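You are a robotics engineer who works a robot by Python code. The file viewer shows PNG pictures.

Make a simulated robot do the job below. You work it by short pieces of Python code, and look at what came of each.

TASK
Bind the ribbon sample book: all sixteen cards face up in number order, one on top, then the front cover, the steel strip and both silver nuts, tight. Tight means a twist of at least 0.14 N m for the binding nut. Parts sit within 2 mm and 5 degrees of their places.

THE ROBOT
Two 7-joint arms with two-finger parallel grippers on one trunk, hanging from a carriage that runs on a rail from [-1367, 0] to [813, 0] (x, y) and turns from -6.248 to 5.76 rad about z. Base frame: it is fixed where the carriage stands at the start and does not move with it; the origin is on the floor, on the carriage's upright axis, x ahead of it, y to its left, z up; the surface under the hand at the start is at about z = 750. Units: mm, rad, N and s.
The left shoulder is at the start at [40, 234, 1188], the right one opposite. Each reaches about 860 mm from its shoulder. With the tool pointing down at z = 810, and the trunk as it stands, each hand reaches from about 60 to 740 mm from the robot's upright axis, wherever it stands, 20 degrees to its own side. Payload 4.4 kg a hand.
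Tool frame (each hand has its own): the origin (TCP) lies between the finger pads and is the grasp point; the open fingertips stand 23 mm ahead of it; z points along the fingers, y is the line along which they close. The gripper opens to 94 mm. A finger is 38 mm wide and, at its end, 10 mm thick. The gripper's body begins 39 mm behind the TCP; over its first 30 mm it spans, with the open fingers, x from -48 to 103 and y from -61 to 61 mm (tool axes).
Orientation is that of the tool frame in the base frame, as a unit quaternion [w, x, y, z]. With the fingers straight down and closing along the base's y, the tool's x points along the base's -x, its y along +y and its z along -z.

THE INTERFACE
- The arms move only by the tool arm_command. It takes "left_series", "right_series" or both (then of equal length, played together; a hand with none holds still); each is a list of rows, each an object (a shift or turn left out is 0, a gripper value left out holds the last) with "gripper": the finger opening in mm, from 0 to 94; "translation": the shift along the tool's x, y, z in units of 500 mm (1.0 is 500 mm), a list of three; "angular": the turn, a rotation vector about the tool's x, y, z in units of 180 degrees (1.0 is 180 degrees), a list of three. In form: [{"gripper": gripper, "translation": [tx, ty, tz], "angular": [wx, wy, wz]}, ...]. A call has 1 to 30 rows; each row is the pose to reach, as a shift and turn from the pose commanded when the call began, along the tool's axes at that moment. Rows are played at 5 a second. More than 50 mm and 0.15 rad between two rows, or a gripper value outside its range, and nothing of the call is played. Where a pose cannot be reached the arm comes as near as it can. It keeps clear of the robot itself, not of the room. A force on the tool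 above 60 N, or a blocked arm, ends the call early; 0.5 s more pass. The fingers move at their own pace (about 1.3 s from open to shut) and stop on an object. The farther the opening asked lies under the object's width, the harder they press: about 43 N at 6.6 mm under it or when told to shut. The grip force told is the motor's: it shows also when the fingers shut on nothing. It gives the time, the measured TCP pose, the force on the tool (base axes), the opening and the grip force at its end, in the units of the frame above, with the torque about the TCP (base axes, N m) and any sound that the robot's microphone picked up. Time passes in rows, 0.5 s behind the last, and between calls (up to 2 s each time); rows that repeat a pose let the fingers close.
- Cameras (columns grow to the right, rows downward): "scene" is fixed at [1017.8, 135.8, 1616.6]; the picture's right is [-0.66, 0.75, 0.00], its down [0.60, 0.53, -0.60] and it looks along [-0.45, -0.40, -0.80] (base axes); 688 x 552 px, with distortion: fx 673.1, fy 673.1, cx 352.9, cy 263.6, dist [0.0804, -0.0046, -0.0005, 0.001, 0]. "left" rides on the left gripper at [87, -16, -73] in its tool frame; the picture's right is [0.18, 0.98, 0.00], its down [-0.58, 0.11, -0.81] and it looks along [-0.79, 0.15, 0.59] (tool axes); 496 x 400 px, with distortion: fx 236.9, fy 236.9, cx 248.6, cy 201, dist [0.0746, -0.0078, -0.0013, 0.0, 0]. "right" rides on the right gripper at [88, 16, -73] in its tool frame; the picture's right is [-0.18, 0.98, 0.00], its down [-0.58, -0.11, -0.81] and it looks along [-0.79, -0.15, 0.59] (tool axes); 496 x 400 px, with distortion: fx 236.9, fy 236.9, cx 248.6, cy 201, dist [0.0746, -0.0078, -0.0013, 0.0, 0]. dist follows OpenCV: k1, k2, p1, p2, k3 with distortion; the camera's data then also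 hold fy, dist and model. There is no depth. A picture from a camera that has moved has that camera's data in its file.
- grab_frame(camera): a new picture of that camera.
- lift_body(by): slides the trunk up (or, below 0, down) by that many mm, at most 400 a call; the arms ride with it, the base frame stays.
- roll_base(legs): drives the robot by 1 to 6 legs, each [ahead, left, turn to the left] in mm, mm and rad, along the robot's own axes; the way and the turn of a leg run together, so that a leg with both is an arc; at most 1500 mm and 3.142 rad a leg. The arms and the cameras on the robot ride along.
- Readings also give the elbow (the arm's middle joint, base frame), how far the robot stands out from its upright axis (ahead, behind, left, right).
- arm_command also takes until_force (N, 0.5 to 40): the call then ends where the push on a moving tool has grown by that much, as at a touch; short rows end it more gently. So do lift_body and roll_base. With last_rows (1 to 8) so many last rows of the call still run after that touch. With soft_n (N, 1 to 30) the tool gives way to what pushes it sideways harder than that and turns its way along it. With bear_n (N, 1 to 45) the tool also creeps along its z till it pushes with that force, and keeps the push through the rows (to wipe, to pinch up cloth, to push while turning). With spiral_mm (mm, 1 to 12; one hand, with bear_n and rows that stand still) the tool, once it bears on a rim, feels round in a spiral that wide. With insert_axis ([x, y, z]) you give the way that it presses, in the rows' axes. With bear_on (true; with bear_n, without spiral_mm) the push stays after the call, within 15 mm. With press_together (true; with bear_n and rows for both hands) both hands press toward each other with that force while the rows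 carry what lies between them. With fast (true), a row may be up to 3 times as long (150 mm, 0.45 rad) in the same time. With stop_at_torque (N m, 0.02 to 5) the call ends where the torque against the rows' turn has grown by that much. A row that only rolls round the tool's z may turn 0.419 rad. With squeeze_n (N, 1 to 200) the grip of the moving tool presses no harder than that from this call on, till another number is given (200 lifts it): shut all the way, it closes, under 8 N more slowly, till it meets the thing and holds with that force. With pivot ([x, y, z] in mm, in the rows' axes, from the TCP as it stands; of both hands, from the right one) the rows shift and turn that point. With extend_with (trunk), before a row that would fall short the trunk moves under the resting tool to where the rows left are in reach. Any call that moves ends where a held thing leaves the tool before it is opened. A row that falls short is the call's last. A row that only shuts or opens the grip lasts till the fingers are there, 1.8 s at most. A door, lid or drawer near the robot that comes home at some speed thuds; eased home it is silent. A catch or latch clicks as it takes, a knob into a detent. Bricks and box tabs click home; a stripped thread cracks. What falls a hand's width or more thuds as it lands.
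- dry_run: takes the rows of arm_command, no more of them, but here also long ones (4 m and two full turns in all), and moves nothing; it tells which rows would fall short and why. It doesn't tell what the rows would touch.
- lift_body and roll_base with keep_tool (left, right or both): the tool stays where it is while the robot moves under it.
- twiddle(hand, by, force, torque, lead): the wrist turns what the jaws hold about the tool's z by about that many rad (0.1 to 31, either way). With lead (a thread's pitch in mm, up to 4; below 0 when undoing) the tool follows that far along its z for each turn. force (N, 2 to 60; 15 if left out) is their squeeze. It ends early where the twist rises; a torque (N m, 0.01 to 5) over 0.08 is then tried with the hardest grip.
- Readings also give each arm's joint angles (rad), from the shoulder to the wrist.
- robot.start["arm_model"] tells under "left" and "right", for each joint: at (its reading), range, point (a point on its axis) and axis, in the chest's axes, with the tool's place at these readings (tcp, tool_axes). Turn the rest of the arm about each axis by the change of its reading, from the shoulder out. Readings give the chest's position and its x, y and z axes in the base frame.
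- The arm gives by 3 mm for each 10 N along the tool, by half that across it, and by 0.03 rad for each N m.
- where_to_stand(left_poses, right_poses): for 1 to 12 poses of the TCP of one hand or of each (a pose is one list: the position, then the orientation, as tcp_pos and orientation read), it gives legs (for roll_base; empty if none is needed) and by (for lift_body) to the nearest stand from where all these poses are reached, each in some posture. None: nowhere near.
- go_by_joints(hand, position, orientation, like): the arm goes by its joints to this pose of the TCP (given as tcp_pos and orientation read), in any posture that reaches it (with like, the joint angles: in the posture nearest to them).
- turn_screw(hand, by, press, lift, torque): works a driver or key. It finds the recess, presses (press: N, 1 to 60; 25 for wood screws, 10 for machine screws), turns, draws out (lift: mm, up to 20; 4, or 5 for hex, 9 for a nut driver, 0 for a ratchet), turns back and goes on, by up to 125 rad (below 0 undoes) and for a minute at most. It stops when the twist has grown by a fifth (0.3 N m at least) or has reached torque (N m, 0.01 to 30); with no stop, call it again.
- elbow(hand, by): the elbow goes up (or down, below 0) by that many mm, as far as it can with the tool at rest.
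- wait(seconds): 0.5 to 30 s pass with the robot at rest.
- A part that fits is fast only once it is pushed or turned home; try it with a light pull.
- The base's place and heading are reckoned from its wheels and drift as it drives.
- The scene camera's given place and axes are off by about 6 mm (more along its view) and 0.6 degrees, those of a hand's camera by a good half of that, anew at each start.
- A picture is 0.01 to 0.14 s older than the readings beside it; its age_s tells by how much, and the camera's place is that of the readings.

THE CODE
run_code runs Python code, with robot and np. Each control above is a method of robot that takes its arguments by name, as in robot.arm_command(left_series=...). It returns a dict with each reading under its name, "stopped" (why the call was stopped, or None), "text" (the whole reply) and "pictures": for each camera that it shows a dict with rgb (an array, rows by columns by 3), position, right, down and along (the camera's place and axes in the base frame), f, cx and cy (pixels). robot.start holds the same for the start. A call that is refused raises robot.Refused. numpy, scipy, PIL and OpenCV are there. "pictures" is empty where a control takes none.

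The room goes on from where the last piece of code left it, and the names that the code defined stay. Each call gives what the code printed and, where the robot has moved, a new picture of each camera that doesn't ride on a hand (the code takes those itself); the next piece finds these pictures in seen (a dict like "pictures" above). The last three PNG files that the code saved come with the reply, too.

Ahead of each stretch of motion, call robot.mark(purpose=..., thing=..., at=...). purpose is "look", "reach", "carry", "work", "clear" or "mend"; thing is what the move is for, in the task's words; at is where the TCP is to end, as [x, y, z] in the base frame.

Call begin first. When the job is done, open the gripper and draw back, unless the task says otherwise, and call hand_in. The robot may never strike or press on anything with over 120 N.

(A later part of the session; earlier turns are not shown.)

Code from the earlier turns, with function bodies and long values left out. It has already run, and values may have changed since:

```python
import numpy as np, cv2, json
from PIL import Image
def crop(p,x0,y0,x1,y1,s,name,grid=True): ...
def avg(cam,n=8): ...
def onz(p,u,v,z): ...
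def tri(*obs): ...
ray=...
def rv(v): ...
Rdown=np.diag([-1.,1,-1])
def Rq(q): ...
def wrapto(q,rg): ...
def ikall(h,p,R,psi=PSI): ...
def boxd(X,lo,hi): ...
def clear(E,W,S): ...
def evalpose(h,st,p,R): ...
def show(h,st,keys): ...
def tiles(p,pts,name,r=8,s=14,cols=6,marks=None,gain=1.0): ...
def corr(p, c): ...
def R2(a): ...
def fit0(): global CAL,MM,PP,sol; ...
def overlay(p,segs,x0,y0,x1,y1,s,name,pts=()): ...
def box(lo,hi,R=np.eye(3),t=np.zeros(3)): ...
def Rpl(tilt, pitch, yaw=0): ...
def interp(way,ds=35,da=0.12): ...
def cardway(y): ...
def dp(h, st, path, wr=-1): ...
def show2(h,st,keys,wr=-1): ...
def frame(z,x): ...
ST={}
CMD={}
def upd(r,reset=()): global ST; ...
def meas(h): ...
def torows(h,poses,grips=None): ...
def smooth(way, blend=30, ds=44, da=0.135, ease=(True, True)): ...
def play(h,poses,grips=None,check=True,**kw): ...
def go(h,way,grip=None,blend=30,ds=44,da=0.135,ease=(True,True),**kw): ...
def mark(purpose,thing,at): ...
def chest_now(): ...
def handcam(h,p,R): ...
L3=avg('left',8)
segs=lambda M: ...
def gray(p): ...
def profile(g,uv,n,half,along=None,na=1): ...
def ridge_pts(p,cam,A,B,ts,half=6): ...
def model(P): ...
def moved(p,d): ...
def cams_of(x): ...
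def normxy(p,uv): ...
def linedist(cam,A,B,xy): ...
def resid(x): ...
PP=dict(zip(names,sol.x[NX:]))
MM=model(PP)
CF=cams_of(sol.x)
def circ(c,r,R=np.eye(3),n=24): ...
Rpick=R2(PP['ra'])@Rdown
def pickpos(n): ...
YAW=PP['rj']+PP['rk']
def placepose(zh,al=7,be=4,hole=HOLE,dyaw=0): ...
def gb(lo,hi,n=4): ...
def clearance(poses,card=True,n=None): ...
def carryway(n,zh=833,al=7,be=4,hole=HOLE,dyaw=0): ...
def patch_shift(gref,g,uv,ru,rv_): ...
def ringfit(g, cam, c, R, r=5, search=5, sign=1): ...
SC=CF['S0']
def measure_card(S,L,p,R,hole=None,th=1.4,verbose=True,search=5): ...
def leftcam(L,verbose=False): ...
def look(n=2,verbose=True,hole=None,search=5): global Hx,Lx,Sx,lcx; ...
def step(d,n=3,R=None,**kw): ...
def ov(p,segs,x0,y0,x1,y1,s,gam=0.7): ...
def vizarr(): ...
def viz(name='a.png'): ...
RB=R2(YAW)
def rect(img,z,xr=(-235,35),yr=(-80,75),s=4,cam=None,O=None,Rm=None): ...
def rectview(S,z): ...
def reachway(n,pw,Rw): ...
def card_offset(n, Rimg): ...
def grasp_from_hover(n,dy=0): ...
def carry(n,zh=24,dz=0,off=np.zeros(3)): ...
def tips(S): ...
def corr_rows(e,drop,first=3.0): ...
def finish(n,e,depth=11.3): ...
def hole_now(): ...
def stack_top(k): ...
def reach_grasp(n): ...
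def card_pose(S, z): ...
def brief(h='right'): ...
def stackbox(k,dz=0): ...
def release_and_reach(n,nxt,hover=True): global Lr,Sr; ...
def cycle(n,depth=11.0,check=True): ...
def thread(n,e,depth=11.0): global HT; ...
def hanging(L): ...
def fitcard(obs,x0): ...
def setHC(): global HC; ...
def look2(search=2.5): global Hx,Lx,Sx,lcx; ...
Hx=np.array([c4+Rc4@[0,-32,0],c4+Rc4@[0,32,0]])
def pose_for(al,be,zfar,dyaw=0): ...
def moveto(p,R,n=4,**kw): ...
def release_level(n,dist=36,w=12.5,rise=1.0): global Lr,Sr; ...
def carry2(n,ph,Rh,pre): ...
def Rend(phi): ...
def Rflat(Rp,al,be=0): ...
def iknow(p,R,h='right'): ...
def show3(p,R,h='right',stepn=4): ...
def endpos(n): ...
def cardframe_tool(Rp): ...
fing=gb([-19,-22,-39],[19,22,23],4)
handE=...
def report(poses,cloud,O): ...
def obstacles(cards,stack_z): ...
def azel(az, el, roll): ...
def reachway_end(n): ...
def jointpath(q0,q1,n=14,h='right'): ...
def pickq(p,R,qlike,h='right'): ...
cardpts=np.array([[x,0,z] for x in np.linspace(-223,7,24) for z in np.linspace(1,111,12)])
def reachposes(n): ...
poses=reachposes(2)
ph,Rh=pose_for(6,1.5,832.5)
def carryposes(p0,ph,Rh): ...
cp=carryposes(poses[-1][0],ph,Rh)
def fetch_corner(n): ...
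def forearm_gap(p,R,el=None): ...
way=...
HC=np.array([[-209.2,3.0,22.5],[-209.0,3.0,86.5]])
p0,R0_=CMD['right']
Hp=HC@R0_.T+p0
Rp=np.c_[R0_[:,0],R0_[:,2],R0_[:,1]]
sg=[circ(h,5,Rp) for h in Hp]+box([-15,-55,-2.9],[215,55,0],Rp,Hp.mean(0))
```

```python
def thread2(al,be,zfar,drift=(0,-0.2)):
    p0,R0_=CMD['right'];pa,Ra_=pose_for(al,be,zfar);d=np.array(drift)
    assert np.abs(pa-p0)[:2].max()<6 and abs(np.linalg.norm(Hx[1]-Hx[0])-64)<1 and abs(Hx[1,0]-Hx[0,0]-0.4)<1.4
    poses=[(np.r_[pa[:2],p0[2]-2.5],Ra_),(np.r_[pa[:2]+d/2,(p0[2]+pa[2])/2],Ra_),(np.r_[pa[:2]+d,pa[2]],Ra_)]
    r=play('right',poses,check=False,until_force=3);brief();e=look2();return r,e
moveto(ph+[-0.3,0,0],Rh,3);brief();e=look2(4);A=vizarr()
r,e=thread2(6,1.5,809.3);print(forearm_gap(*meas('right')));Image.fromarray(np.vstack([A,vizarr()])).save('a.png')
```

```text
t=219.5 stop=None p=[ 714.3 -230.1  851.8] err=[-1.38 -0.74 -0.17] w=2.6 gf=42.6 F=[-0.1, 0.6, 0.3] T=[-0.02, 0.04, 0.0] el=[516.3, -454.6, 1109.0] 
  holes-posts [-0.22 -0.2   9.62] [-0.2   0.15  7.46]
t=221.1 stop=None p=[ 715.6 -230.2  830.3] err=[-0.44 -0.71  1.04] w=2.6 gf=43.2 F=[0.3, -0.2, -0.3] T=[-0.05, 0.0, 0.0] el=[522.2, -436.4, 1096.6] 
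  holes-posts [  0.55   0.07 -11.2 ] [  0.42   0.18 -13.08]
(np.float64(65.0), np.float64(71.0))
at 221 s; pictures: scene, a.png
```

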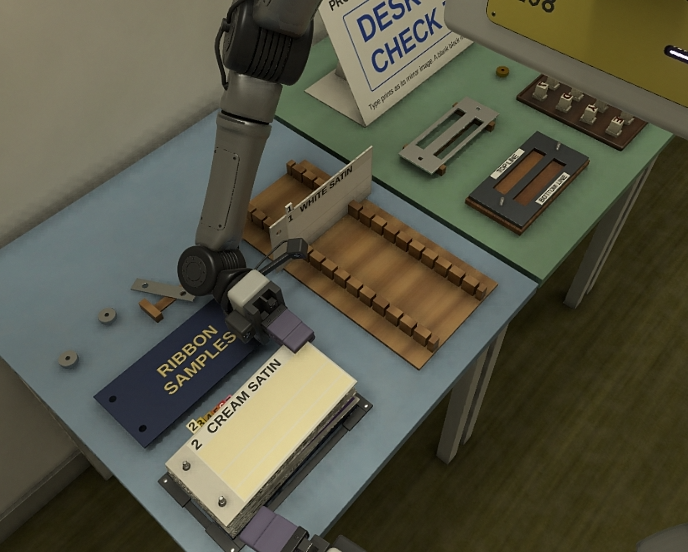

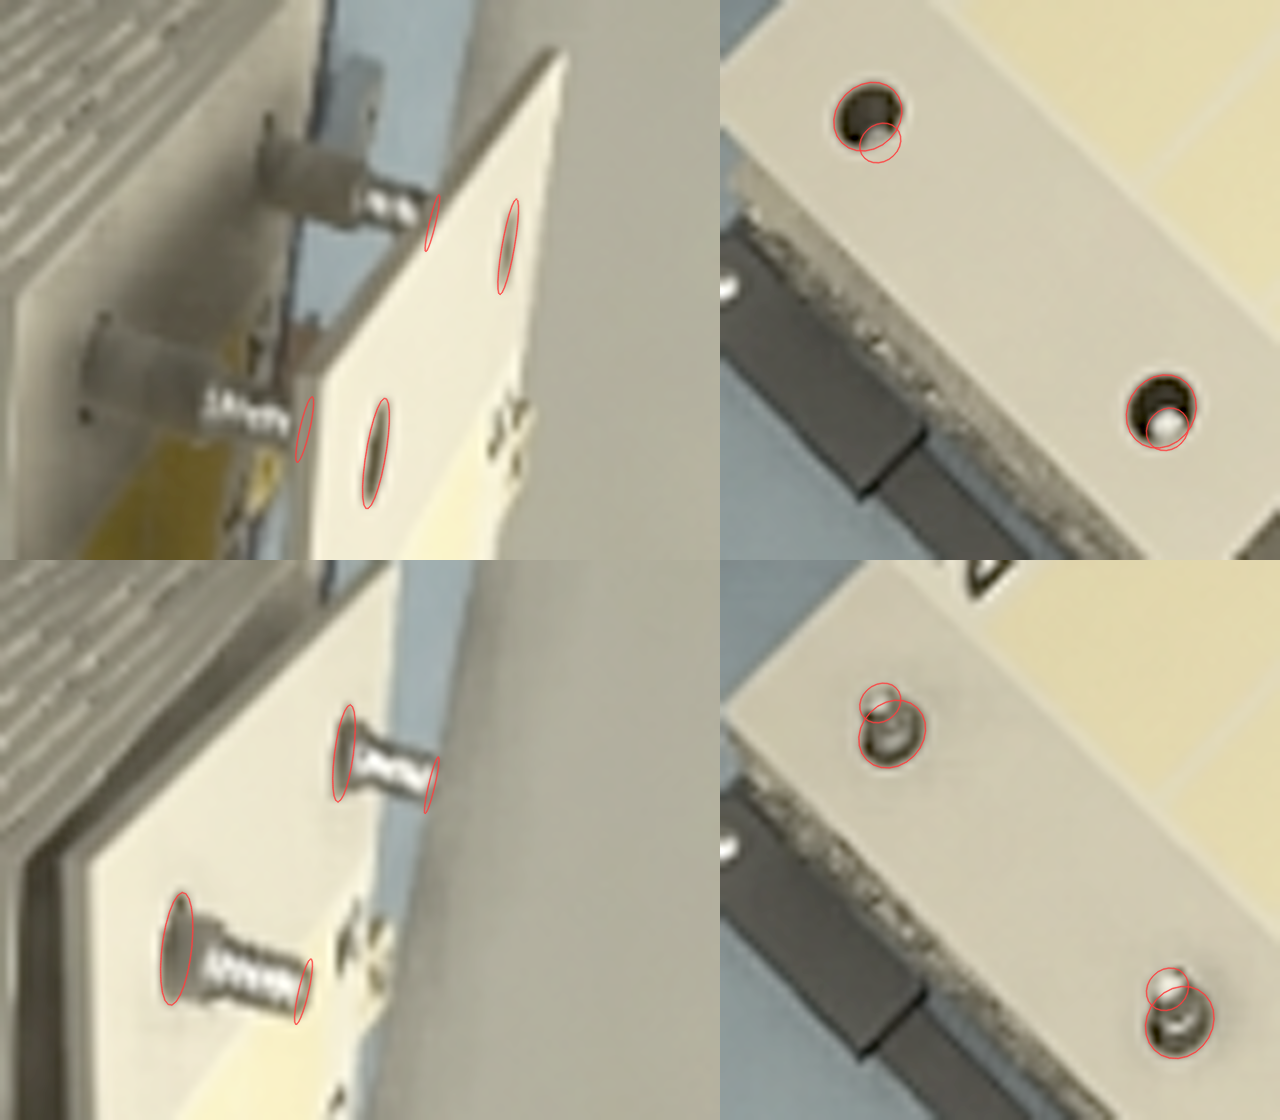

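```python
def release_dir(n,d,w=12.5,name=None):
    global Lr,Sr
    p0,R0=CMD['right'];d=RB@d
    mark('clear',name or f'card {n}',p0+d)
    play('right',[(p0,R0)]+[(p0+d*f,R0) for f in(0.15,0.5,0.85,1)],[w]*5,check=False);brief()
    Lr=avg('left',2);Sr=avg('scene',2)
    Image.fromarray(np.hstack([rectview(Sr,stack_top(17-n)),cv2.resize(Lr['rgb'][:248,110:300],None,fx=2.5,fy=2.5,interpolation=cv2.INTER_CUBIC)])).save('b.png')
release_dir(2,np.array([-14,-29,0.]));print(forearm_gap(*meas('right')))
def reachposes(n):
    pw,Rw=CMD['right'];p0=pickpos(n)+[0,0.8,-1.0]
    way=[(pw+[3,4,45],Rw),(np.array([660,0.6*pw[1]+0.4*p0[1],945]),Rpl(2,50,YAW)),(p0+[70,0,72],Rpick),(p0+[0,0,58],Rpick),(p0+[0,0,30],Rpick)]
    poses,_=smooth([CMD['right']]+way,22,ease=(True,False))
    return poses+[(p0+[0,0,z],Rpick) for z in(14,4,0,0)]
poses=reachposes(1);report(poses,handE,obstacles([1],805))
```

```text
t=222.9 stop=None p=[ 701.6 -261.3  831.2] err=[-0.26 -2.89  1.94] w=12.4 gf=0.0 F=[0.2, -0.1, -0.2] T=[0.0, 0.0, 0.04] el=[514.4, -447.6, 1103.8] 
(np.float64(76.0), np.float64(81.0))
[ 703. -257.  843.] [ 0.    1.   -0.03] [('stack', 14), ('c1', 14)] 792.0
[ 703. -256.  871.] [ 0.    1.   -0.05] [('c1', 15), ('stack', 41)] 820.0
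[ 697. -262.  887.] [-0.01  0.99 -0.17] [('c1', 25), ('stack', 54)] 842.0
[ 690. -269.  897.] [-0.01  0.95 -0.3 ] [('c1', 25), ('stack', 63)] 859.0
[ 683. -276.  908.] [-0.02  0.91 -0.42] [('c1', 34), ('stack', 73)] 877.0
[ 677. -283.  919.] [-0.02  0.85 -0.53] [('c1', 36), ('stack', 85)] 887.0
[ 670. -290.  930.] [-0.02  0.77 -0.63] [('c1', 41), ('stack', 99)] 897.0
[ 663. -297.  940.] [-0.02  0.69 -0.73] [('c1', 55), ('stack', 114)] 908.0
[ 640. -307.  944.] [-0.02  0.59 -0.81] [('c1', 60), ('stack', 131)] 912.0
[ 605. -319.  943.] [-0.02  0.48 -0.88] [('c1', 46), ('comb1', 129)] 912.0
[ 570. -330.  942.] [-0.01  0.36 -0.93] [('c1', 36), ('comb1', 128)] 912.0
[ 535. -342.  940.] [-0.01  0.24 -0.97] [('c1', 31), ('comb1', 129)] 913.0
[ 500. -353.  939.] [-0.    0.11 -0.99] [('c1', 32), ('comb2', 133)] 914.0
[ 461. -363.  936.] [-0.    0.01 -1.  ] [('c1', 31), ('comb2', 129)] 913.0
[ 420. -363.  928.] [ 0.  0. -1.] [('c1', 23), ('comb2', 121)] 905.0
[ 400. -363.  896.] [ 0.  0. -1.] [('c1', 3), ('comb2', 90)] 873.0
[ 400. -363.  880.] [ 0.  0. -1.] [('c1', 3), ('comb2', 75)] 857.0
[ 400. -363.  870.] [ 0.  0. -1.] [('c1', 3), ('comb2', 65)] 847.0
[ 400. -363.  866.] [ 0.  0. -1.] [('c1', 3), ('comb2', 61)] 843.0
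[ 400. -363.  866.] [ 0.  0. -1.] [('c1', 3), ('comb2', 61)] 843.0
at 223 s; pictures: scene, b.png
```

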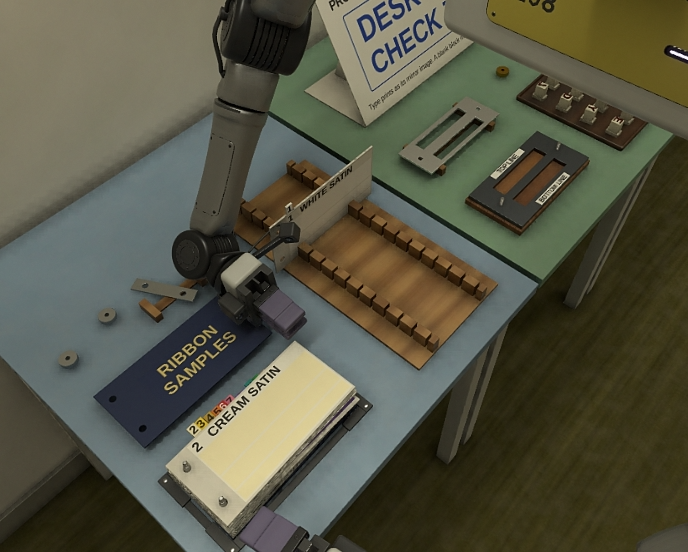

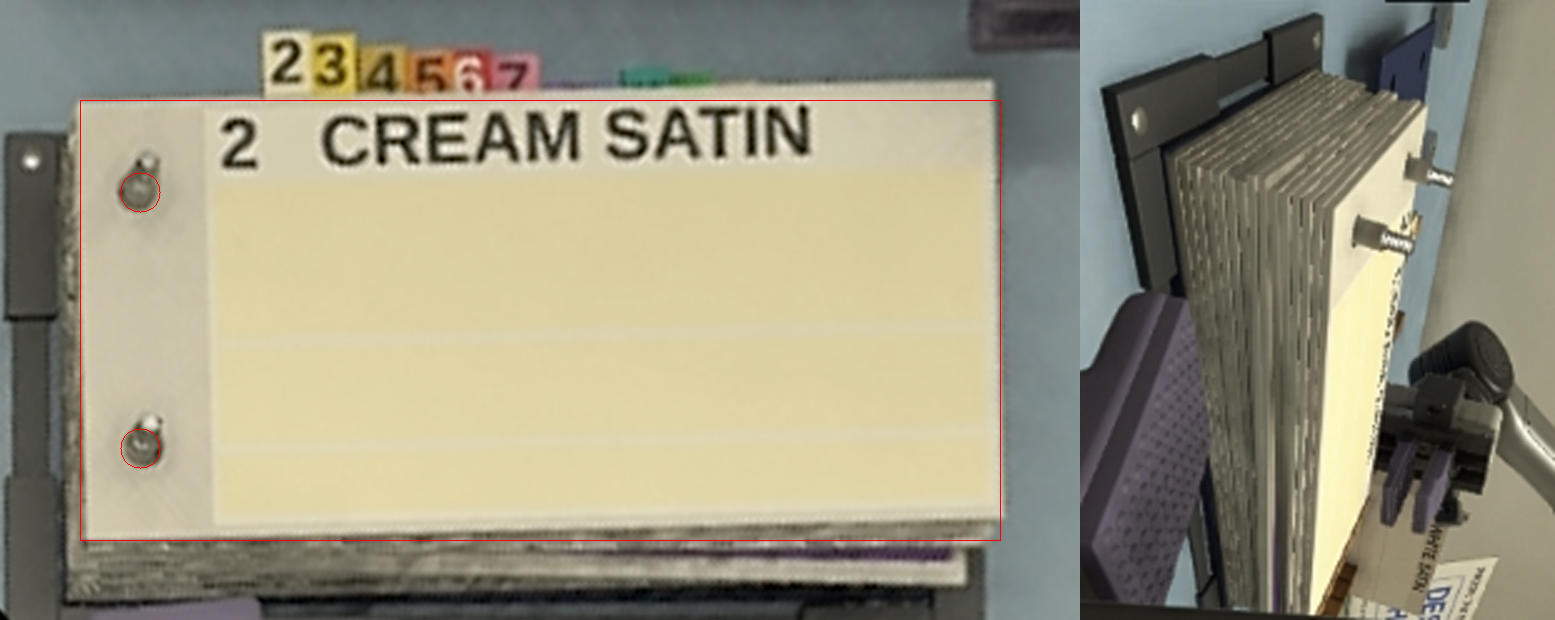

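```python
fetch_corner(1)
HC=np.array([[-209.2,2.5,22.5],[-209.0,2.3,86.5]])
ph,Rh=pose_for(6,1,833)
mark('carry','card 1',ph-[0,0,22]);play('right',carryposes(CMD['right'][0],ph,Rh));brief()
e=look2(5);A=vizarr()
r,e=thread2(6,1,810.3,drift=(-0.3,-0.2));Image.fromarray(np.vstack([A,vizarr()])).save('a.png')
```

```text
t=227.8 stop=None p=[ 399.2 -364.6  864.9] err=[-0.38 -1.19 -1.24] w=2.0 gf=42.6 F=[0.5, 0.0, 0.0] T=[-0.02, -0.01, 0.03] el=[416.6, -566.8, 1283.7] 
t=232.1 stop=None p=[ 716.  -231.5  853.4] err=[ 0.01 -2.16  0.63] w=2.0 gf=43.1 F=[-0.4, -0.2, -0.5] T=[0.01, 0.05, 0.02] el=[514.5, -452.8, 1109.1] 
  holes-posts [ 1.7  -2.62 11.91] [ 1.96 -2.73 10.41]
t=233.5 stop=None p=[ 713.6 -228.9  829.8] err=[-0.41 -2.06  1.03] w=2.0 gf=43.4 F=[0.0, -0.5, -2.3] T=[-0.02, -0.01, -0.06] el=[524.7, -434.1, 1095.1] 
  holes-posts [ -0.33  -0.09 -11.24] [  0.07   0.14 -12.65]
at 234 s; pictures: scene, a.png
```

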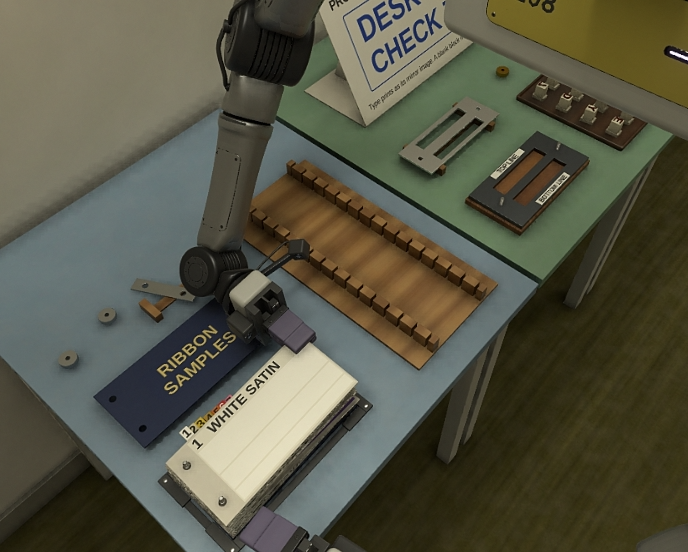

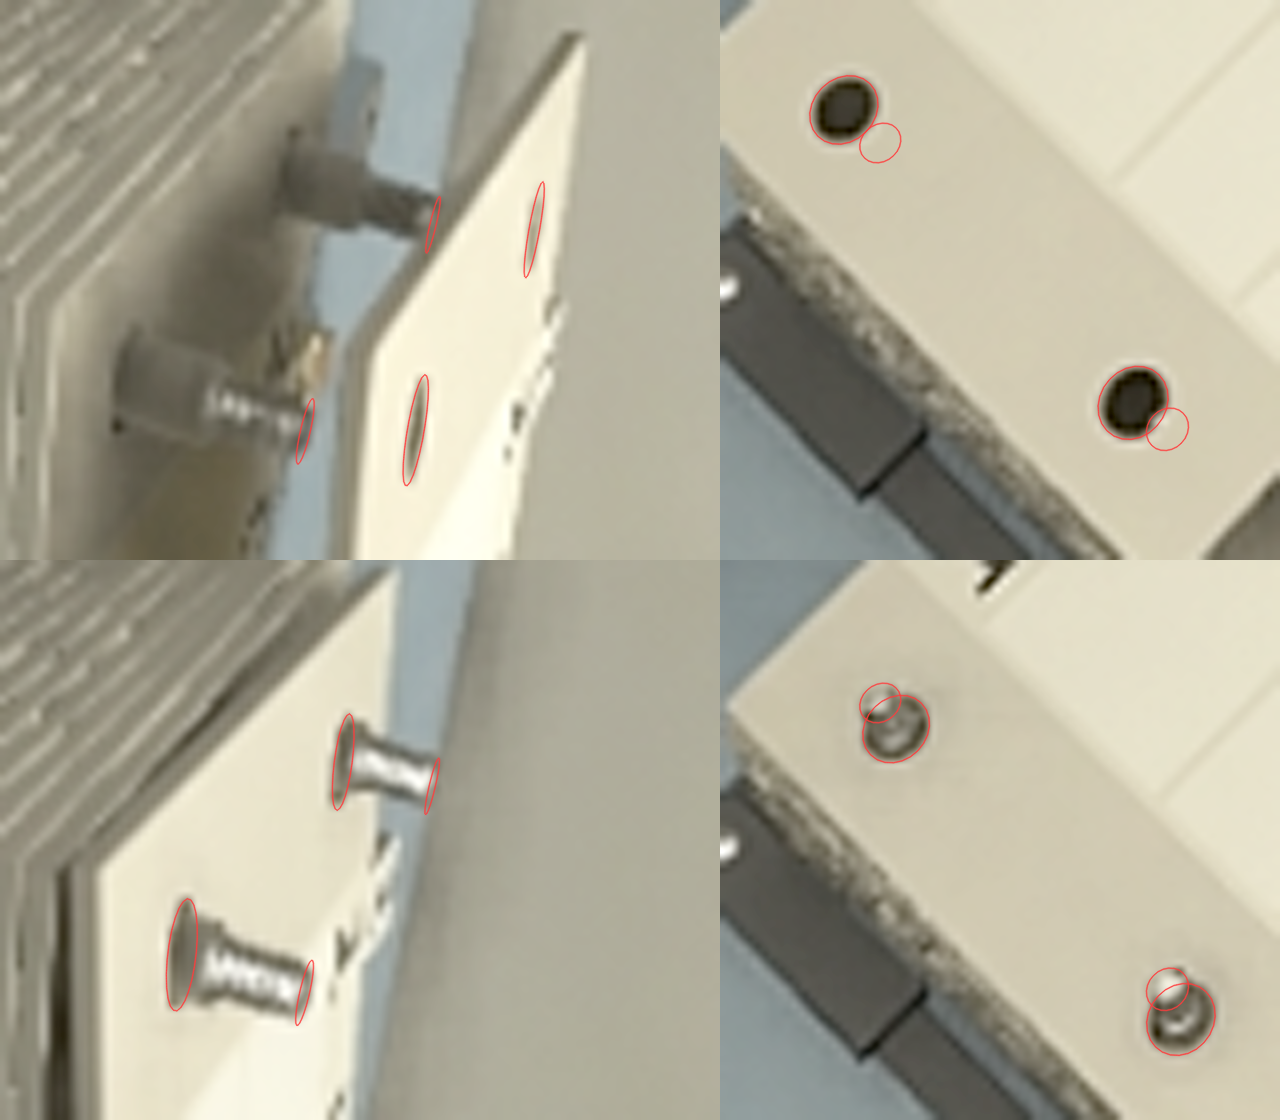

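```python
release_dir(1,np.array([-36,-3,0.]))
Lz=avg('left',6);Sz=avg('scene',6);lcz=leftcam(Lz)
Image.fromarray(ov(lcz,stackbox(16)+stackbox(0),125,10,275,250,5)).save('a.png')
crop(Sz,85,280,285,460,6,'c.png')
```

```text
t=235.3 stop=None p=[ 675.8 -232.   830.4] err=[-2.2  -2.38  1.63] w=12.3 gf=0.0 F=[0.3, 0.6, -0.9] T=[-0.01, 0.0, -0.04] el=[500.7, -444.1, 1102.2]
at 235 s; pictures: scene, b.png, a.png, c.png
```

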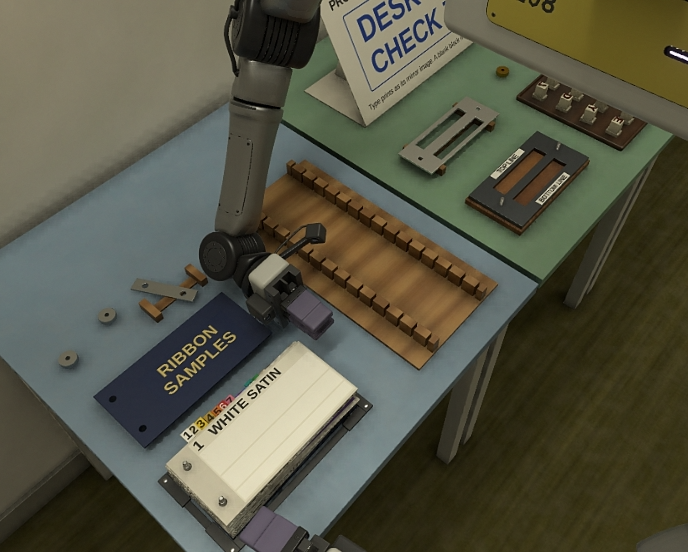

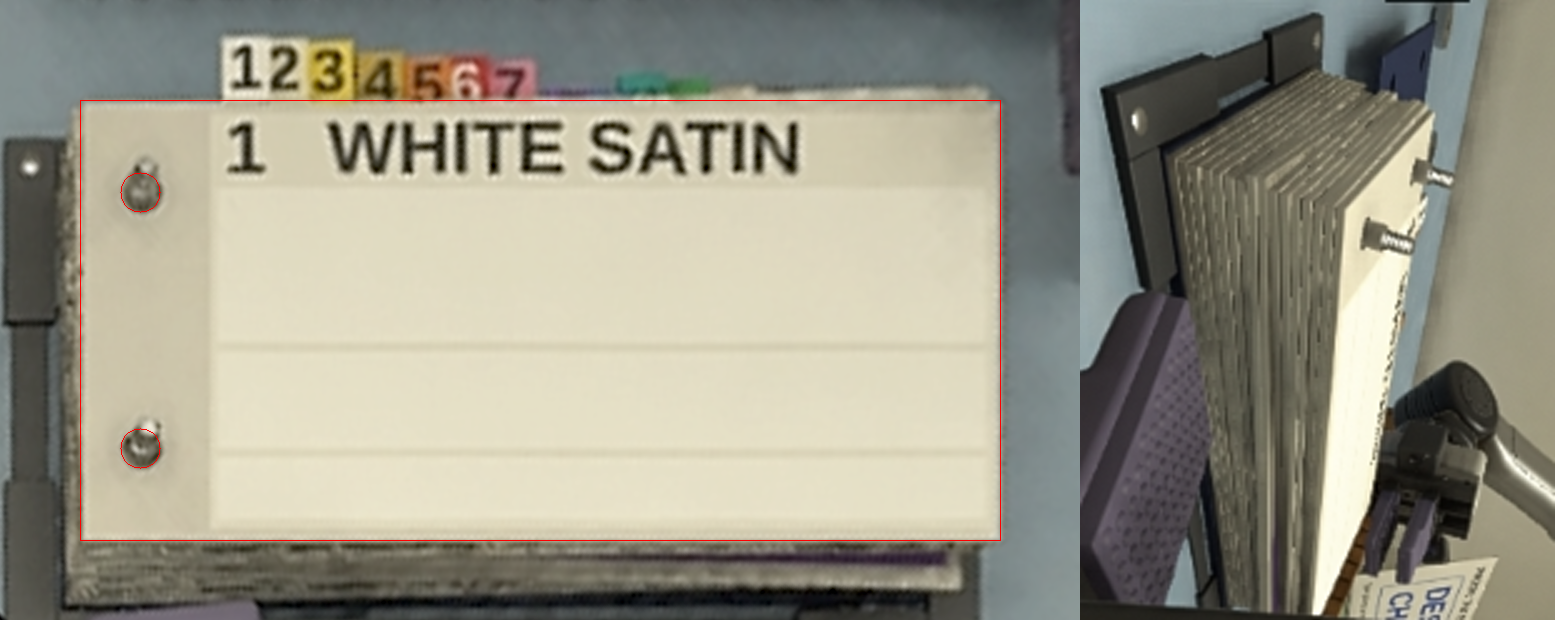

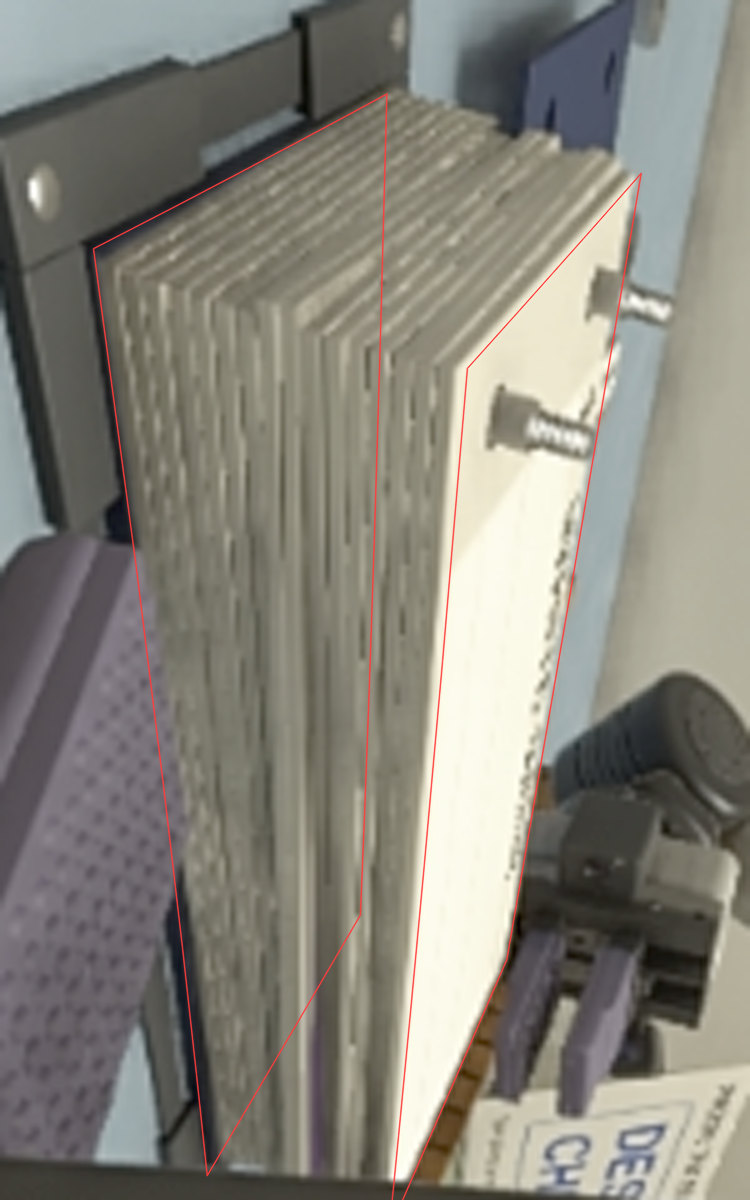

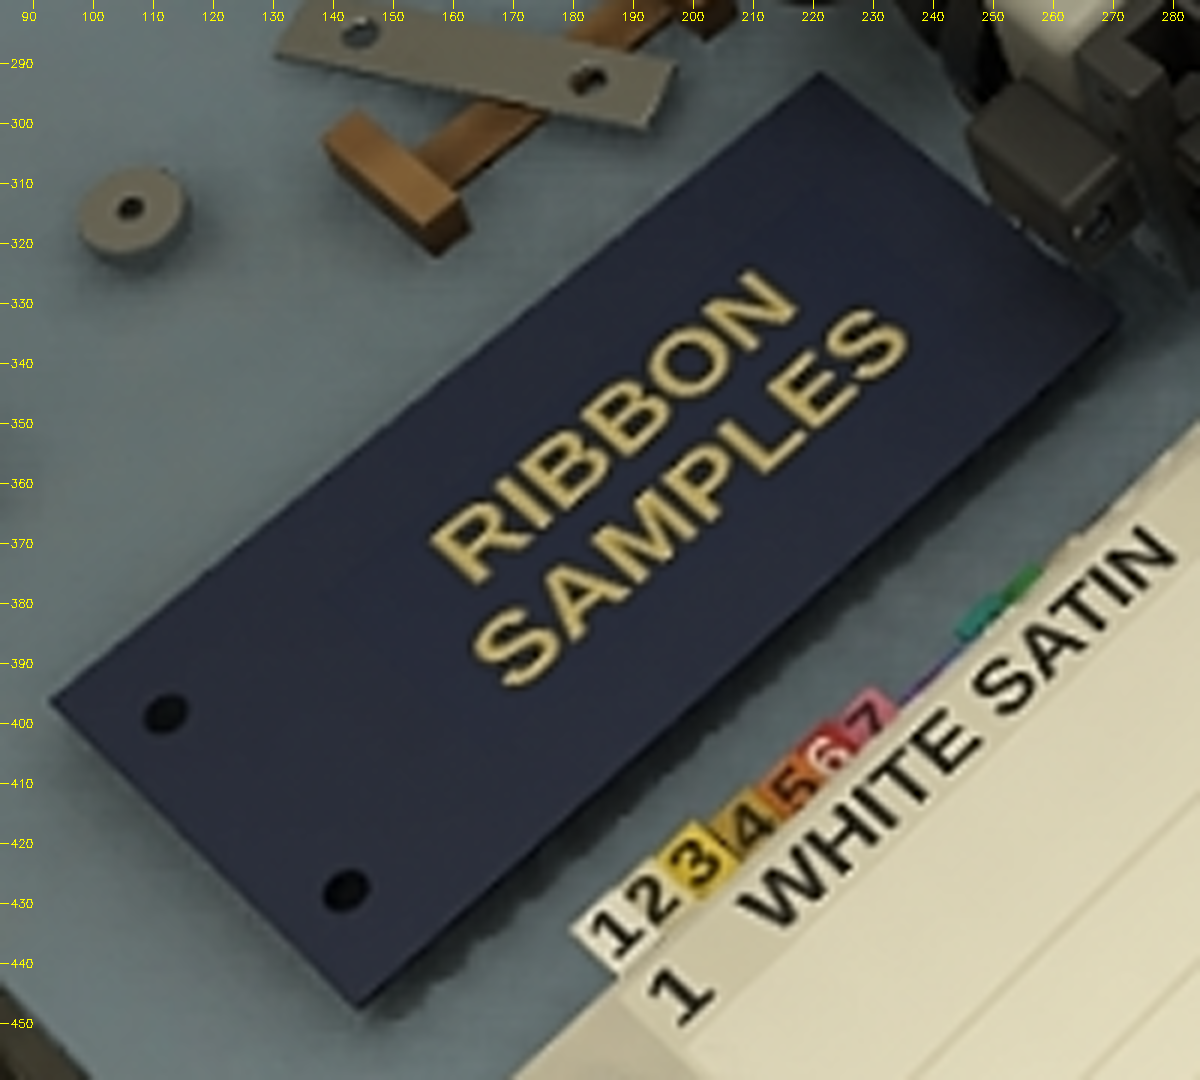

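```python
TH=3.2;c3=CF['L3']
def vert(cam,uv,X):  # height on the vertical through X seen at uv
    o,d=ray(cam,*uv);t=((X-o)[:2]@d[:2])/(d[:2]@d[:2]);return o+d*t
Rj=R2(PP['rj']);jc=MM['j4']+Rj@[7,7,0]
tiles(L3,{'jb':(118.5,33.6),'jt':(124.6,35.8),'j3b':(203.8,4),'j3t':(207,5),'cvb':(214,173.8),'cvt':(215.5,174.2),'bat1':(215.3,68.5),'bat2':(209.3,150.5),'bat2f':(210,141),'bat1f':(215.5,56)},'a.png',r=8,s=14,cols=5)
print('jig top',onz(c3,124.6,35.8,754.7));top=onz(c3,124.6,35.8,754.7);print('table',vert(c3,(118.5,33.6),top))
print('jig corner both',tri((c3,207,5),(SC,157.4,480.8)))
for k,uv in dict(b1=(215.3,68.5),b1f=(215.5,56),b2=(209.3,150.5),b2f=(210,141)).items():print(k,onz(c3,*uv,751))
sg=box([561,-480,756.5],[573.6,-93,784],R2(PP['ra']),np.array([0.4,2.6,0]))+box([410,-510,751],[608.5,-91.5,756.5])
Image.fromarray(ov(dict(SC,rgb=Sz['rgb']),sg,230,150,510,380,4)).save('b.png')
cv=[MM[k] for k in('cv1','cv2','cv3','cv4','cv1')]
sg=[cv,[x-[0,0,3] for x in cv],[np.r_[x[:2],751] for x in cv]]
Image.fromarray(ov(c3,sg,195,0,265,190,6,0.45)).save('c.png')
```

```text
jig top [ 954.03 -106.92  754.7 ]
table [ 954.1  -106.94  751.1 ]
jig corner both (array([ 953.61, -245.7 ,  754.91]), [array([-0. ,  0.2]), array([-0.1,  0.1])])
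b1 [ 882.14 -299.33  751.  ]
b1f [ 897.61 -296.49  751.  ]
b2 [ 748.48 -298.79  751.  ]
b2f [ 768.3 -298.7  751. ]
at 235 s; pictures: a.png, b.png, c.png
```

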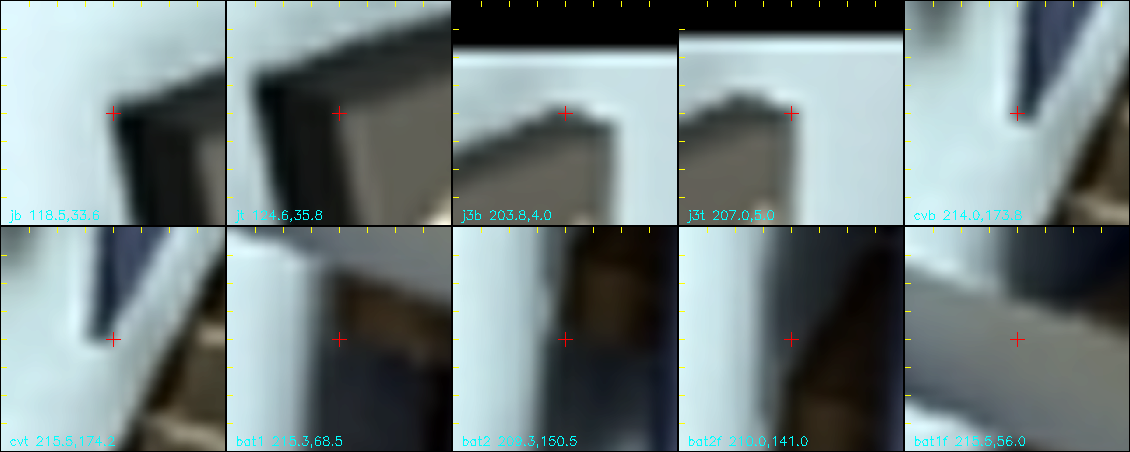

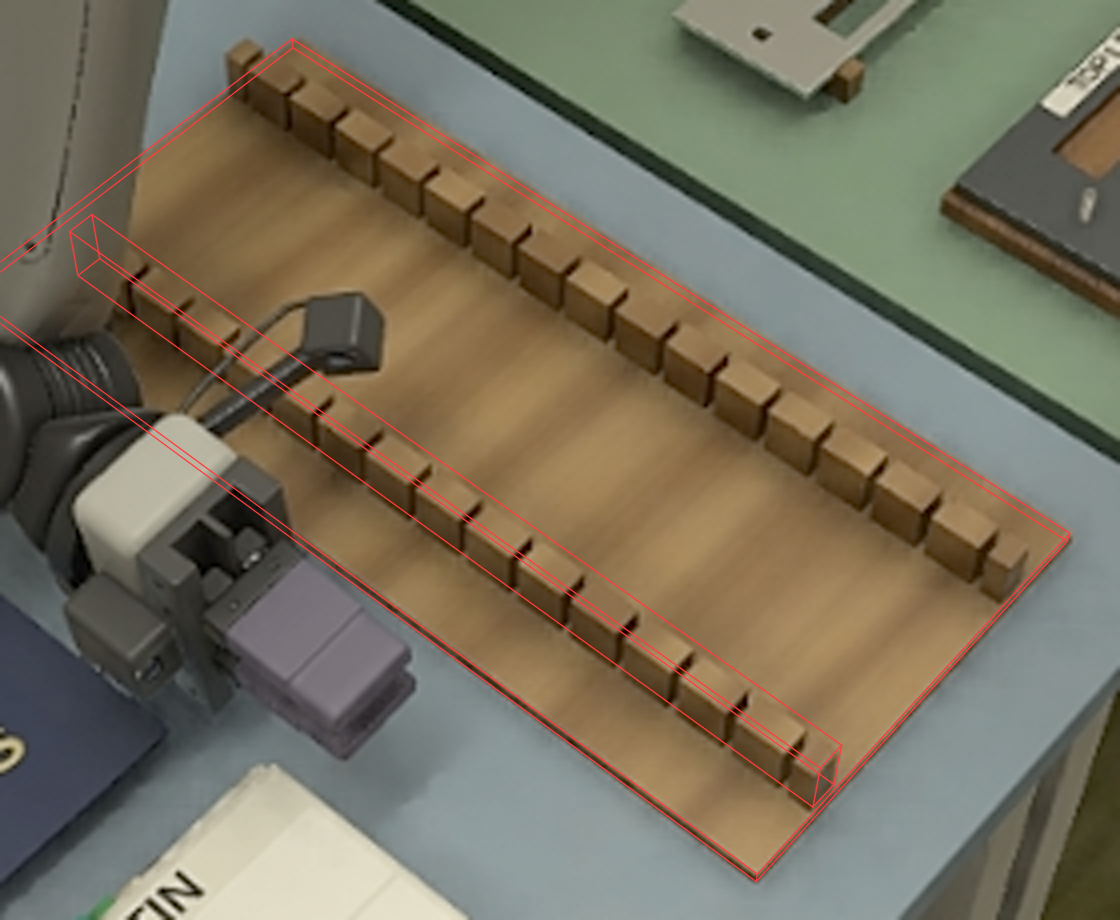

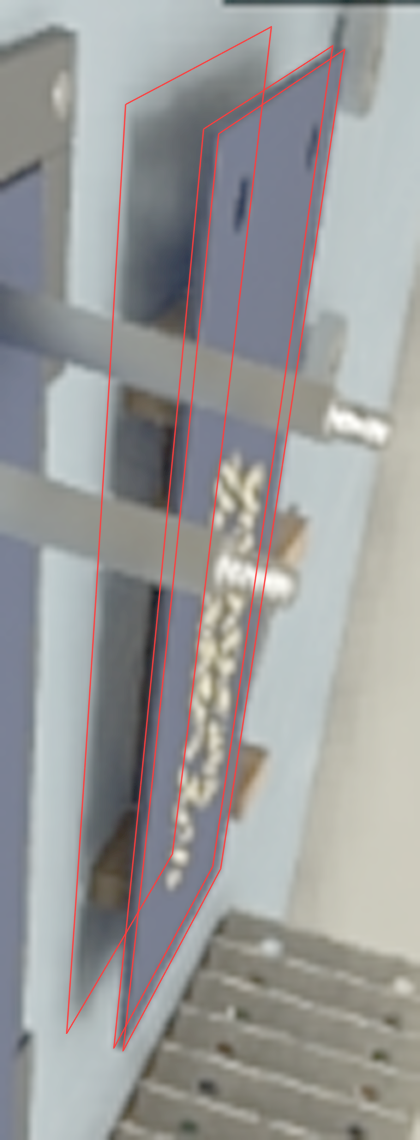

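```python
ZT=751.0;RCV=R2(PP['rc']);CE=(MM['cv3']+MM['cv4'])/2;print(CE)
def Rx_(pitch,yaw=0): return R2(yaw)@azel(0,-pitch,0)
RS=Rx_(11,PP['rc'])
def scoop(e,zt):  # e: how far the lower finger's upper tip edge is under the cover; zt: height of its lower tip edge
    p=CE+RCV@[e,0,0]-RS@[0,-47,23];p[2]=zt-(RS@[0,-57,23])[2];return p
print(scoop(-9,758),scoop(18,752.5))
fingO=np.r_[gb([-19,-57,-2],[19,-47,23],3),gb([-19,-62,-39],[19,-47,-2],3),gb([-19,47,-39],[19,62,23],3)]
handO=np.r_[handE[:-len(fing)],fingO]
def obstacles2(stack_z=808):
    O=obstacles([],stack_z);O['comb1']=(np.array([559,-505,750]),np.array([574,-90,784]));O['cover']=(np.array([708.5,-397,766]),np.array([939,-286,770]));O['stand']=(np.array([715,-520,750]),np.array([830,-430,770]));return O
pw,Rw=CMD['right'];pre=scoop(-9,757.5)
way=[(pw+[-5,-35,22],Rx_(16,np.radians(62))),(pre+[-8,18,38],Rx_(18,np.radians(18))),(pre+[-2,0,18],RS),(pre,RS)]
poses,_=smooth([CMD['right']]+way,20);print(len(poses));report(poses,handO,obstacles2())
ext=poses+[(scoop(18,752.5),RS),(scoop(18,752.5)+[0,0,50],RS),(np.array([708,-176,870]),Rx_(6)),(np.array([708,-176,830]),Rx_(6))]
print(robot.dry_run(right_series=torows('right',ext))['text'],ST['right_joint angles'])
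show3(pre,RS,stepn=3);show3([708,-176,830],Rx_(6),stepn=3)
```

```text
[ 708.52 -340.94  769.44]
[ 685.91 -340.87  818.34] [ 712.91 -340.96  812.84]
16
[ 678. -232.  830.] [ 0.04  1.   -0.04] [('stack', 14), ('cover', 15)] 767.0
[ 677. -238.  834.] [ 0.11  0.99 -0.08] [('stack', 14), ('cover', 23)] 771.0
[ 676. -246.  839.] [ 0.22  0.96 -0.14] [('stack', 13), ('cover', 28)] 777.0
[ 675. -254.  844.] [ 0.32  0.92 -0.2 ] [('stack', 12), ('cover', 30)] 783.0
[ 673. -262.  849.] [ 0.42  0.87 -0.26] [('stack', 14), ('cover', 32)] 788.0
[ 674. -272.  851.] [ 0.53  0.8  -0.28] [('stack', 23), ('cover', 27)] 790.0
[ 674. -281.  852.] [ 0.62  0.73 -0.29] [('cover', 26), ('stack', 34)] 791.0
[ 675. -291.  853.] [ 0.71  0.64 -0.29] [('cover', 27), ('stack', 40)] 792.0
[ 676. -301.  854.] [ 0.78  0.54 -0.3 ] [('cover', 29), ('stack', 43)] 793.0
[ 677. -310.  855.] [ 0.85  0.44 -0.3 ] [('cover', 30), ('stack', 47)] 793.0
[ 678. -320.  855.] [ 0.89  0.33 -0.31] [('cover', 31), ('comb1', 49)] 794.0
[ 680. -328.  850.] [ 0.94  0.21 -0.28] [('cover', 27), ('comb1', 42)] 789.0
[ 682. -334.  843.] [ 0.97  0.11 -0.24] [('cover', 20), ('comb1', 33)] 782.0
[ 683. -339.  838.] [ 0.98  0.04 -0.21] [('cover', 16), ('comb1', 25)] 777.0
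[ 685. -341.  825.] [ 0.98 -0.   -0.19] [('cover', 11), ('comb1', 12)] 764.0
[ 686. -341.  818.] [ 0.98 -0.   -0.19] [('comb1', 8), ('cover', 9)] 757.0
right hand would fall short: row 19, 20 (row 19: the arm would meet the robot's body; short by 31.0 mm and 0.017 rad; another posture of the arm reaches the last pose; with extend_with the robot looks for a place from which the rows are in reach) [-0.161, 0.651, -0.709, 1.154, 2.478, -1.319, -0.834]
pose [ 686. -341.  818.]
    -1 -180 [ 0.01  0.83 -1.59  1.41 -1.45 -1.42 -2.15] [ 530. -491. 1139.]
    -1 -165 [-0.21  0.81 -1.21  1.41 -1.64 -1.24 -2.16] [ 478. -486. 1138.]
    -1 -150 [-0.4   0.73 -0.87  1.41 -1.84 -1.07 -2.13] [ 429. -467. 1134.]
    -1 -135 [-0.54  0.61 -0.58  1.41 -2.07 -0.9  -2.05] [ 386. -436. 1128.]
    -1 -120 [-0.62  0.47 -0.33  1.41 -2.37 -0.75 -1.9 ] [ 353. -396. 1120.]
    -1 -105 [-0.66  0.31 -0.11  1.41 -2.73 -0.65 -1.67] [ 332. -349. 1112.]
    -1 -65 [-0.58 -0.1   0.45  1.41  2.44 -0.73 -0.92] [ 342. -213. 1087.]
    -1 -50 [-0.5  -0.23  0.67  1.41  2.14 -0.86 -0.75] [ 369. -169. 1078.]
    -1 -35 [-0.38 -0.34  0.91  1.41  1.89 -1.02 -0.66] [ 407. -133. 1072.]
    -1 140 [ 0.52  0.64 -2.5   1.41 -0.92 -1.86 -1.97] [ 658. -443. 1130.]
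    -1 155 [ 0.37  0.75 -2.19  1.41 -1.13 -1.71 -2.07] [ 615. -471. 1135.]
    -1 170 [ 0.17  0.82 -1.84  1.41 -1.32 -1.54 -2.13] [ 565. -488. 1138.]
    1 -180 [ 0.01  0.83 -1.59  1.41  1.7   1.42  0.99] [ 530. -491. 1139.]
    1 -165 [-0.21  0.81 -1.21  1.41  1.51  1.24  0.98] [ 478. -486. 1138.]
    1 -150 [-0.4   0.73 -0.87  1.41  1.3   1.07  1.01] [ 429. -467. 1134.]
    1 -135 [-0.54  0.61 -0.58  1.41  1.07  0.9   1.1 ] [ 386. -436. 1128.]
    1 -120 [-0.62  0.47 -0.33  1.41  0.78  0.75  1.24] [ 353. -396. 1120.]
    1 -105 [-0.66  0.31 -0.11  1.41  0.41  0.65  1.47] [ 332. -349. 1112.]
    1 -90 [-0.66  0.15  0.1   1.41 -0.02  0.62  1.77] [ 324. -297. 1102.]
    1 -75 [-0.62 -0.    0.31  1.41 -0.45  0.66  2.07] [ 330. -246. 1093.]
    1 -60 [-0.56 -0.15  0.52  1.41 -0.81  0.77  2.29] [ 349. -198. 1084.]
    1 -45 [-0.46 -0.27  0.75  1.41 -1.09  0.91  2.43] [ 381. -156. 1076.]
    1 40 [ 0.42 -0.32  2.29  1.41 -2.25  1.88  2.34] [ 652. -139. 1074.]
    1 145 [ 0.47  0.68 -2.4   1.41  2.15  1.81  1.13] [ 645. -453. 1132.]
    1 160 [ 0.31  0.78 -2.08  1.41  1.95  1.66  1.05] [ 599. -478. 1137.]
    1 175 [ 0.09  0.83 -1.72  1.41  1.76  1.48  1.  ] [ 547. -490. 1139.]
pose [ 708 -176  830]
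    -1 -60 [ 0.47  0.4  -2.32  1.43 -0.93 -1.92 -2.28] [ 668. -360. 1089.]
    -1 -45 [ 0.33  0.49 -2.05  1.43 -1.15 -1.77 -2.37] [ 623. -388. 1085.]
    -1 -30 [ 0.15  0.55 -1.76  1.43 -1.34 -1.59 -2.43] [ 572. -403. 1081.]
    -1 -15 [-0.03  0.55 -1.45  1.43 -1.53 -1.41 -2.46] [ 518. -405. 1079.]
    -1 0 [-0.21  0.51 -1.15  1.43 -1.72 -1.23 -2.45] [ 466. -393. 1078.]
    -1 15 [-0.36  0.42 -0.88  1.43 -1.93 -1.05 -2.4 ] [ 419. -368. 1079.]
    -1 30 [-0.48  0.31 -0.63  1.43 -2.17 -0.89 -2.3 ] [ 380. -332. 1081.]
    -1 45 [-0.56  0.17 -0.4   1.43 -2.48 -0.76 -2.13] [ 351. -287. 1085.]
    -1 85 [-0.61 -0.25  0.16  1.43  2.74 -0.69 -1.4 ] [ 340. -148. 1099.]
    1 -60 [ 0.47  0.4  -2.32  1.43  2.21  1.92  0.86] [ 668. -360. 1089.]
    1 -45 [ 0.33  0.49 -2.05  1.43  1.99  1.77  0.77] [ 623. -388. 1085.]
    1 -30 [ 0.15  0.55 -1.76  1.43  1.8   1.59  0.71] [ 572. -403. 1081.]
    1 -15 [-0.03  0.55 -1.45  1.43  1.61  1.41  0.68] [ 518. -405. 1079.]
    1 0 [-0.21  0.51 -1.15  1.43  1.42  1.23  0.69] [ 466. -393. 1078.]
    1 15 [-0.36  0.42 -0.88  1.43  1.21  1.05  0.74] [ 419. -368. 1079.]
    1 30 [-0.48  0.31 -0.63  1.43  0.97  0.89  0.85] [ 380. -332. 1081.]
    1 45 [-0.56  0.17 -0.4   1.43  0.66  0.76  1.02] [ 351. -287. 1085.]
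    1 60 [-0.61  0.01 -0.19  1.43  0.29  0.67  1.26] [ 336. -236. 1089.]
    1 75 [-0.62 -0.15  0.02  1.43 -0.13  0.66  1.56] [ 334. -183. 1095.]
    1 90 [-0.6  -0.3   0.23  1.43 -0.53  0.72  1.83] [ 345. -131. 1101.]
at 235 s; pictures: scene
```

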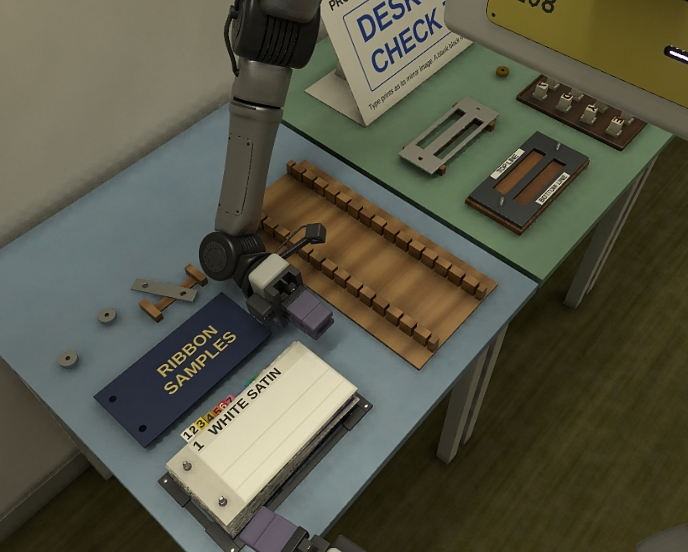

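```python
def Rx_(pitch,yaw=0): return R2(yaw)@azel(0,-pitch,180)
RS=Rx_(11,PP['rc']);print(RS.round(2))
def scoop(e,zt):
    p=CE+RCV@[e,0,0]-RS@[0,47,23];p[2]=zt-(RS@[0,57,23])[2];return p
pre=scoop(-9,757.5)
def via(f,yaw): return R2(np.radians(yaw))@Rdown
way=[(pw+[-5,-25,30],Rpl(4,38,0.25)),(np.array([660,-300,880]),rv([0.0,0,0])@R2(np.radians(45))@Rdown),(pre+[-10,5,48],R2(-0.25)@Rx_(45)),(pre+[-2,0,20],RS),(pre,RS)]
poses,_=smooth([CMD['right']]+way,30,da=0.145);print(len(poses));report(poses,handO,obstacles2())
ext=poses[:26]+([poses[-1]] if len(poses)>26 else [])+[(scoop(18,752.5),RS),(np.array([708,-176,870]),Rx_(6)),(np.array([708,-176,830]),Rx_(6))]
print(len(ext),robot.dry_run(right_series=torows('right',ext))['text'])
```

```text
[[-0.   -0.19  0.98]
 [-1.    0.   -0.  ]
 [ 0.   -0.98 -0.19]]
27
[ 678. -231.  831.] [-0.02  1.   -0.06] [('stack', 15), ('cover', 15)] 767.0
[ 677. -234.  835.] [-0.05  0.99 -0.14] [('stack', 15), ('cover', 18)] 772.0
[ 676. -239.  840.] [-0.11  0.96 -0.26] [('stack', 14), ('cover', 23)] 778.0
[ 675. -244.  846.] [-0.15  0.91 -0.38] [('stack', 15), ('cover', 28)] 784.0
[ 674. -249.  852.] [-0.2   0.84 -0.5 ] [('stack', 15), ('cover', 32)] 790.0
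[ 673. -254.  858.] [-0.23  0.76 -0.6 ] [('stack', 17), ('cover', 38)] 797.0
[ 671. -260.  861.] [-0.24  0.68 -0.69] [('stack', 21), ('cover', 38)] 804.0
[ 670. -266.  864.] [-0.24  0.59 -0.77] [('stack', 29), ('cover', 42)] 810.0
[ 668. -272.  867.] [-0.22  0.49 -0.84] [('stack', 38), ('cover', 48)] 817.0
[ 666. -278.  870.] [-0.19  0.39 -0.9 ] [('stack', 47), ('cover', 55)] 824.0
[ 665. -284.  873.] [-0.15  0.28 -0.95] [('stack', 57), ('cover', 63)] 832.0
[ 663. -290.  875.] [-0.1   0.17 -0.98] [('stack', 66), ('cover', 72)] 841.0
[ 661. -296.  878.] [-0.04  0.07 -1.  ] [('stack', 75), ('cover', 81)] 850.0
[ 661. -302.  879.] [ 0.04 -0.02 -1.  ] [('comb1', 75), ('stack', 81)] 853.0
[ 663. -307.  877.] [ 0.14 -0.07 -0.99] [('comb1', 69), ('stack', 76)] 844.0
[ 666. -313.  875.] [ 0.25 -0.11 -0.96] [('comb1', 64), ('stack', 73)] 835.0
[ 668. -318.  873.] [ 0.36 -0.15 -0.92] [('comb1', 61), ('stack', 70)] 827.0
[ 670. -323.  871.] [ 0.46 -0.17 -0.87] [('comb1', 62), ('stack', 69)] 820.0
[ 673. -329.  869.] [ 0.56 -0.18 -0.81] [('comb1', 65), ('stack', 70)] 813.0
[ 675. -334.  866.] [ 0.65 -0.18 -0.73] [('comb1', 66), ('cover', 67)] 807.0
[ 677. -337.  862.] [ 0.75 -0.16 -0.64] [('cover', 57), ('comb1', 63)] 799.0
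[ 679. -338.  856.] [ 0.83 -0.13 -0.54] [('cover', 46), ('comb1', 54)] 791.0
[ 681. -339.  850.] [ 0.9  -0.09 -0.43] [('cover', 34), ('comb1', 50)] 783.0
[ 682. -340.  844.] [ 0.95 -0.05 -0.31] [('cover', 24), ('comb1', 40)] 778.0
[ 684. -341.  836.] [ 0.97 -0.02 -0.23] [('cover', 16), ('comb1', 26)] 770.0
[ 685. -341.  825.] [ 0.98 -0.   -0.19] [('cover', 11), ('comb1', 12)] 760.0
[ 686. -341.  818.] [ 0.98 -0.   -0.19] [('comb1', 8), ('cover', 9)] 753.0
30 every row is in reach
at 235 s; pictures: scene
```

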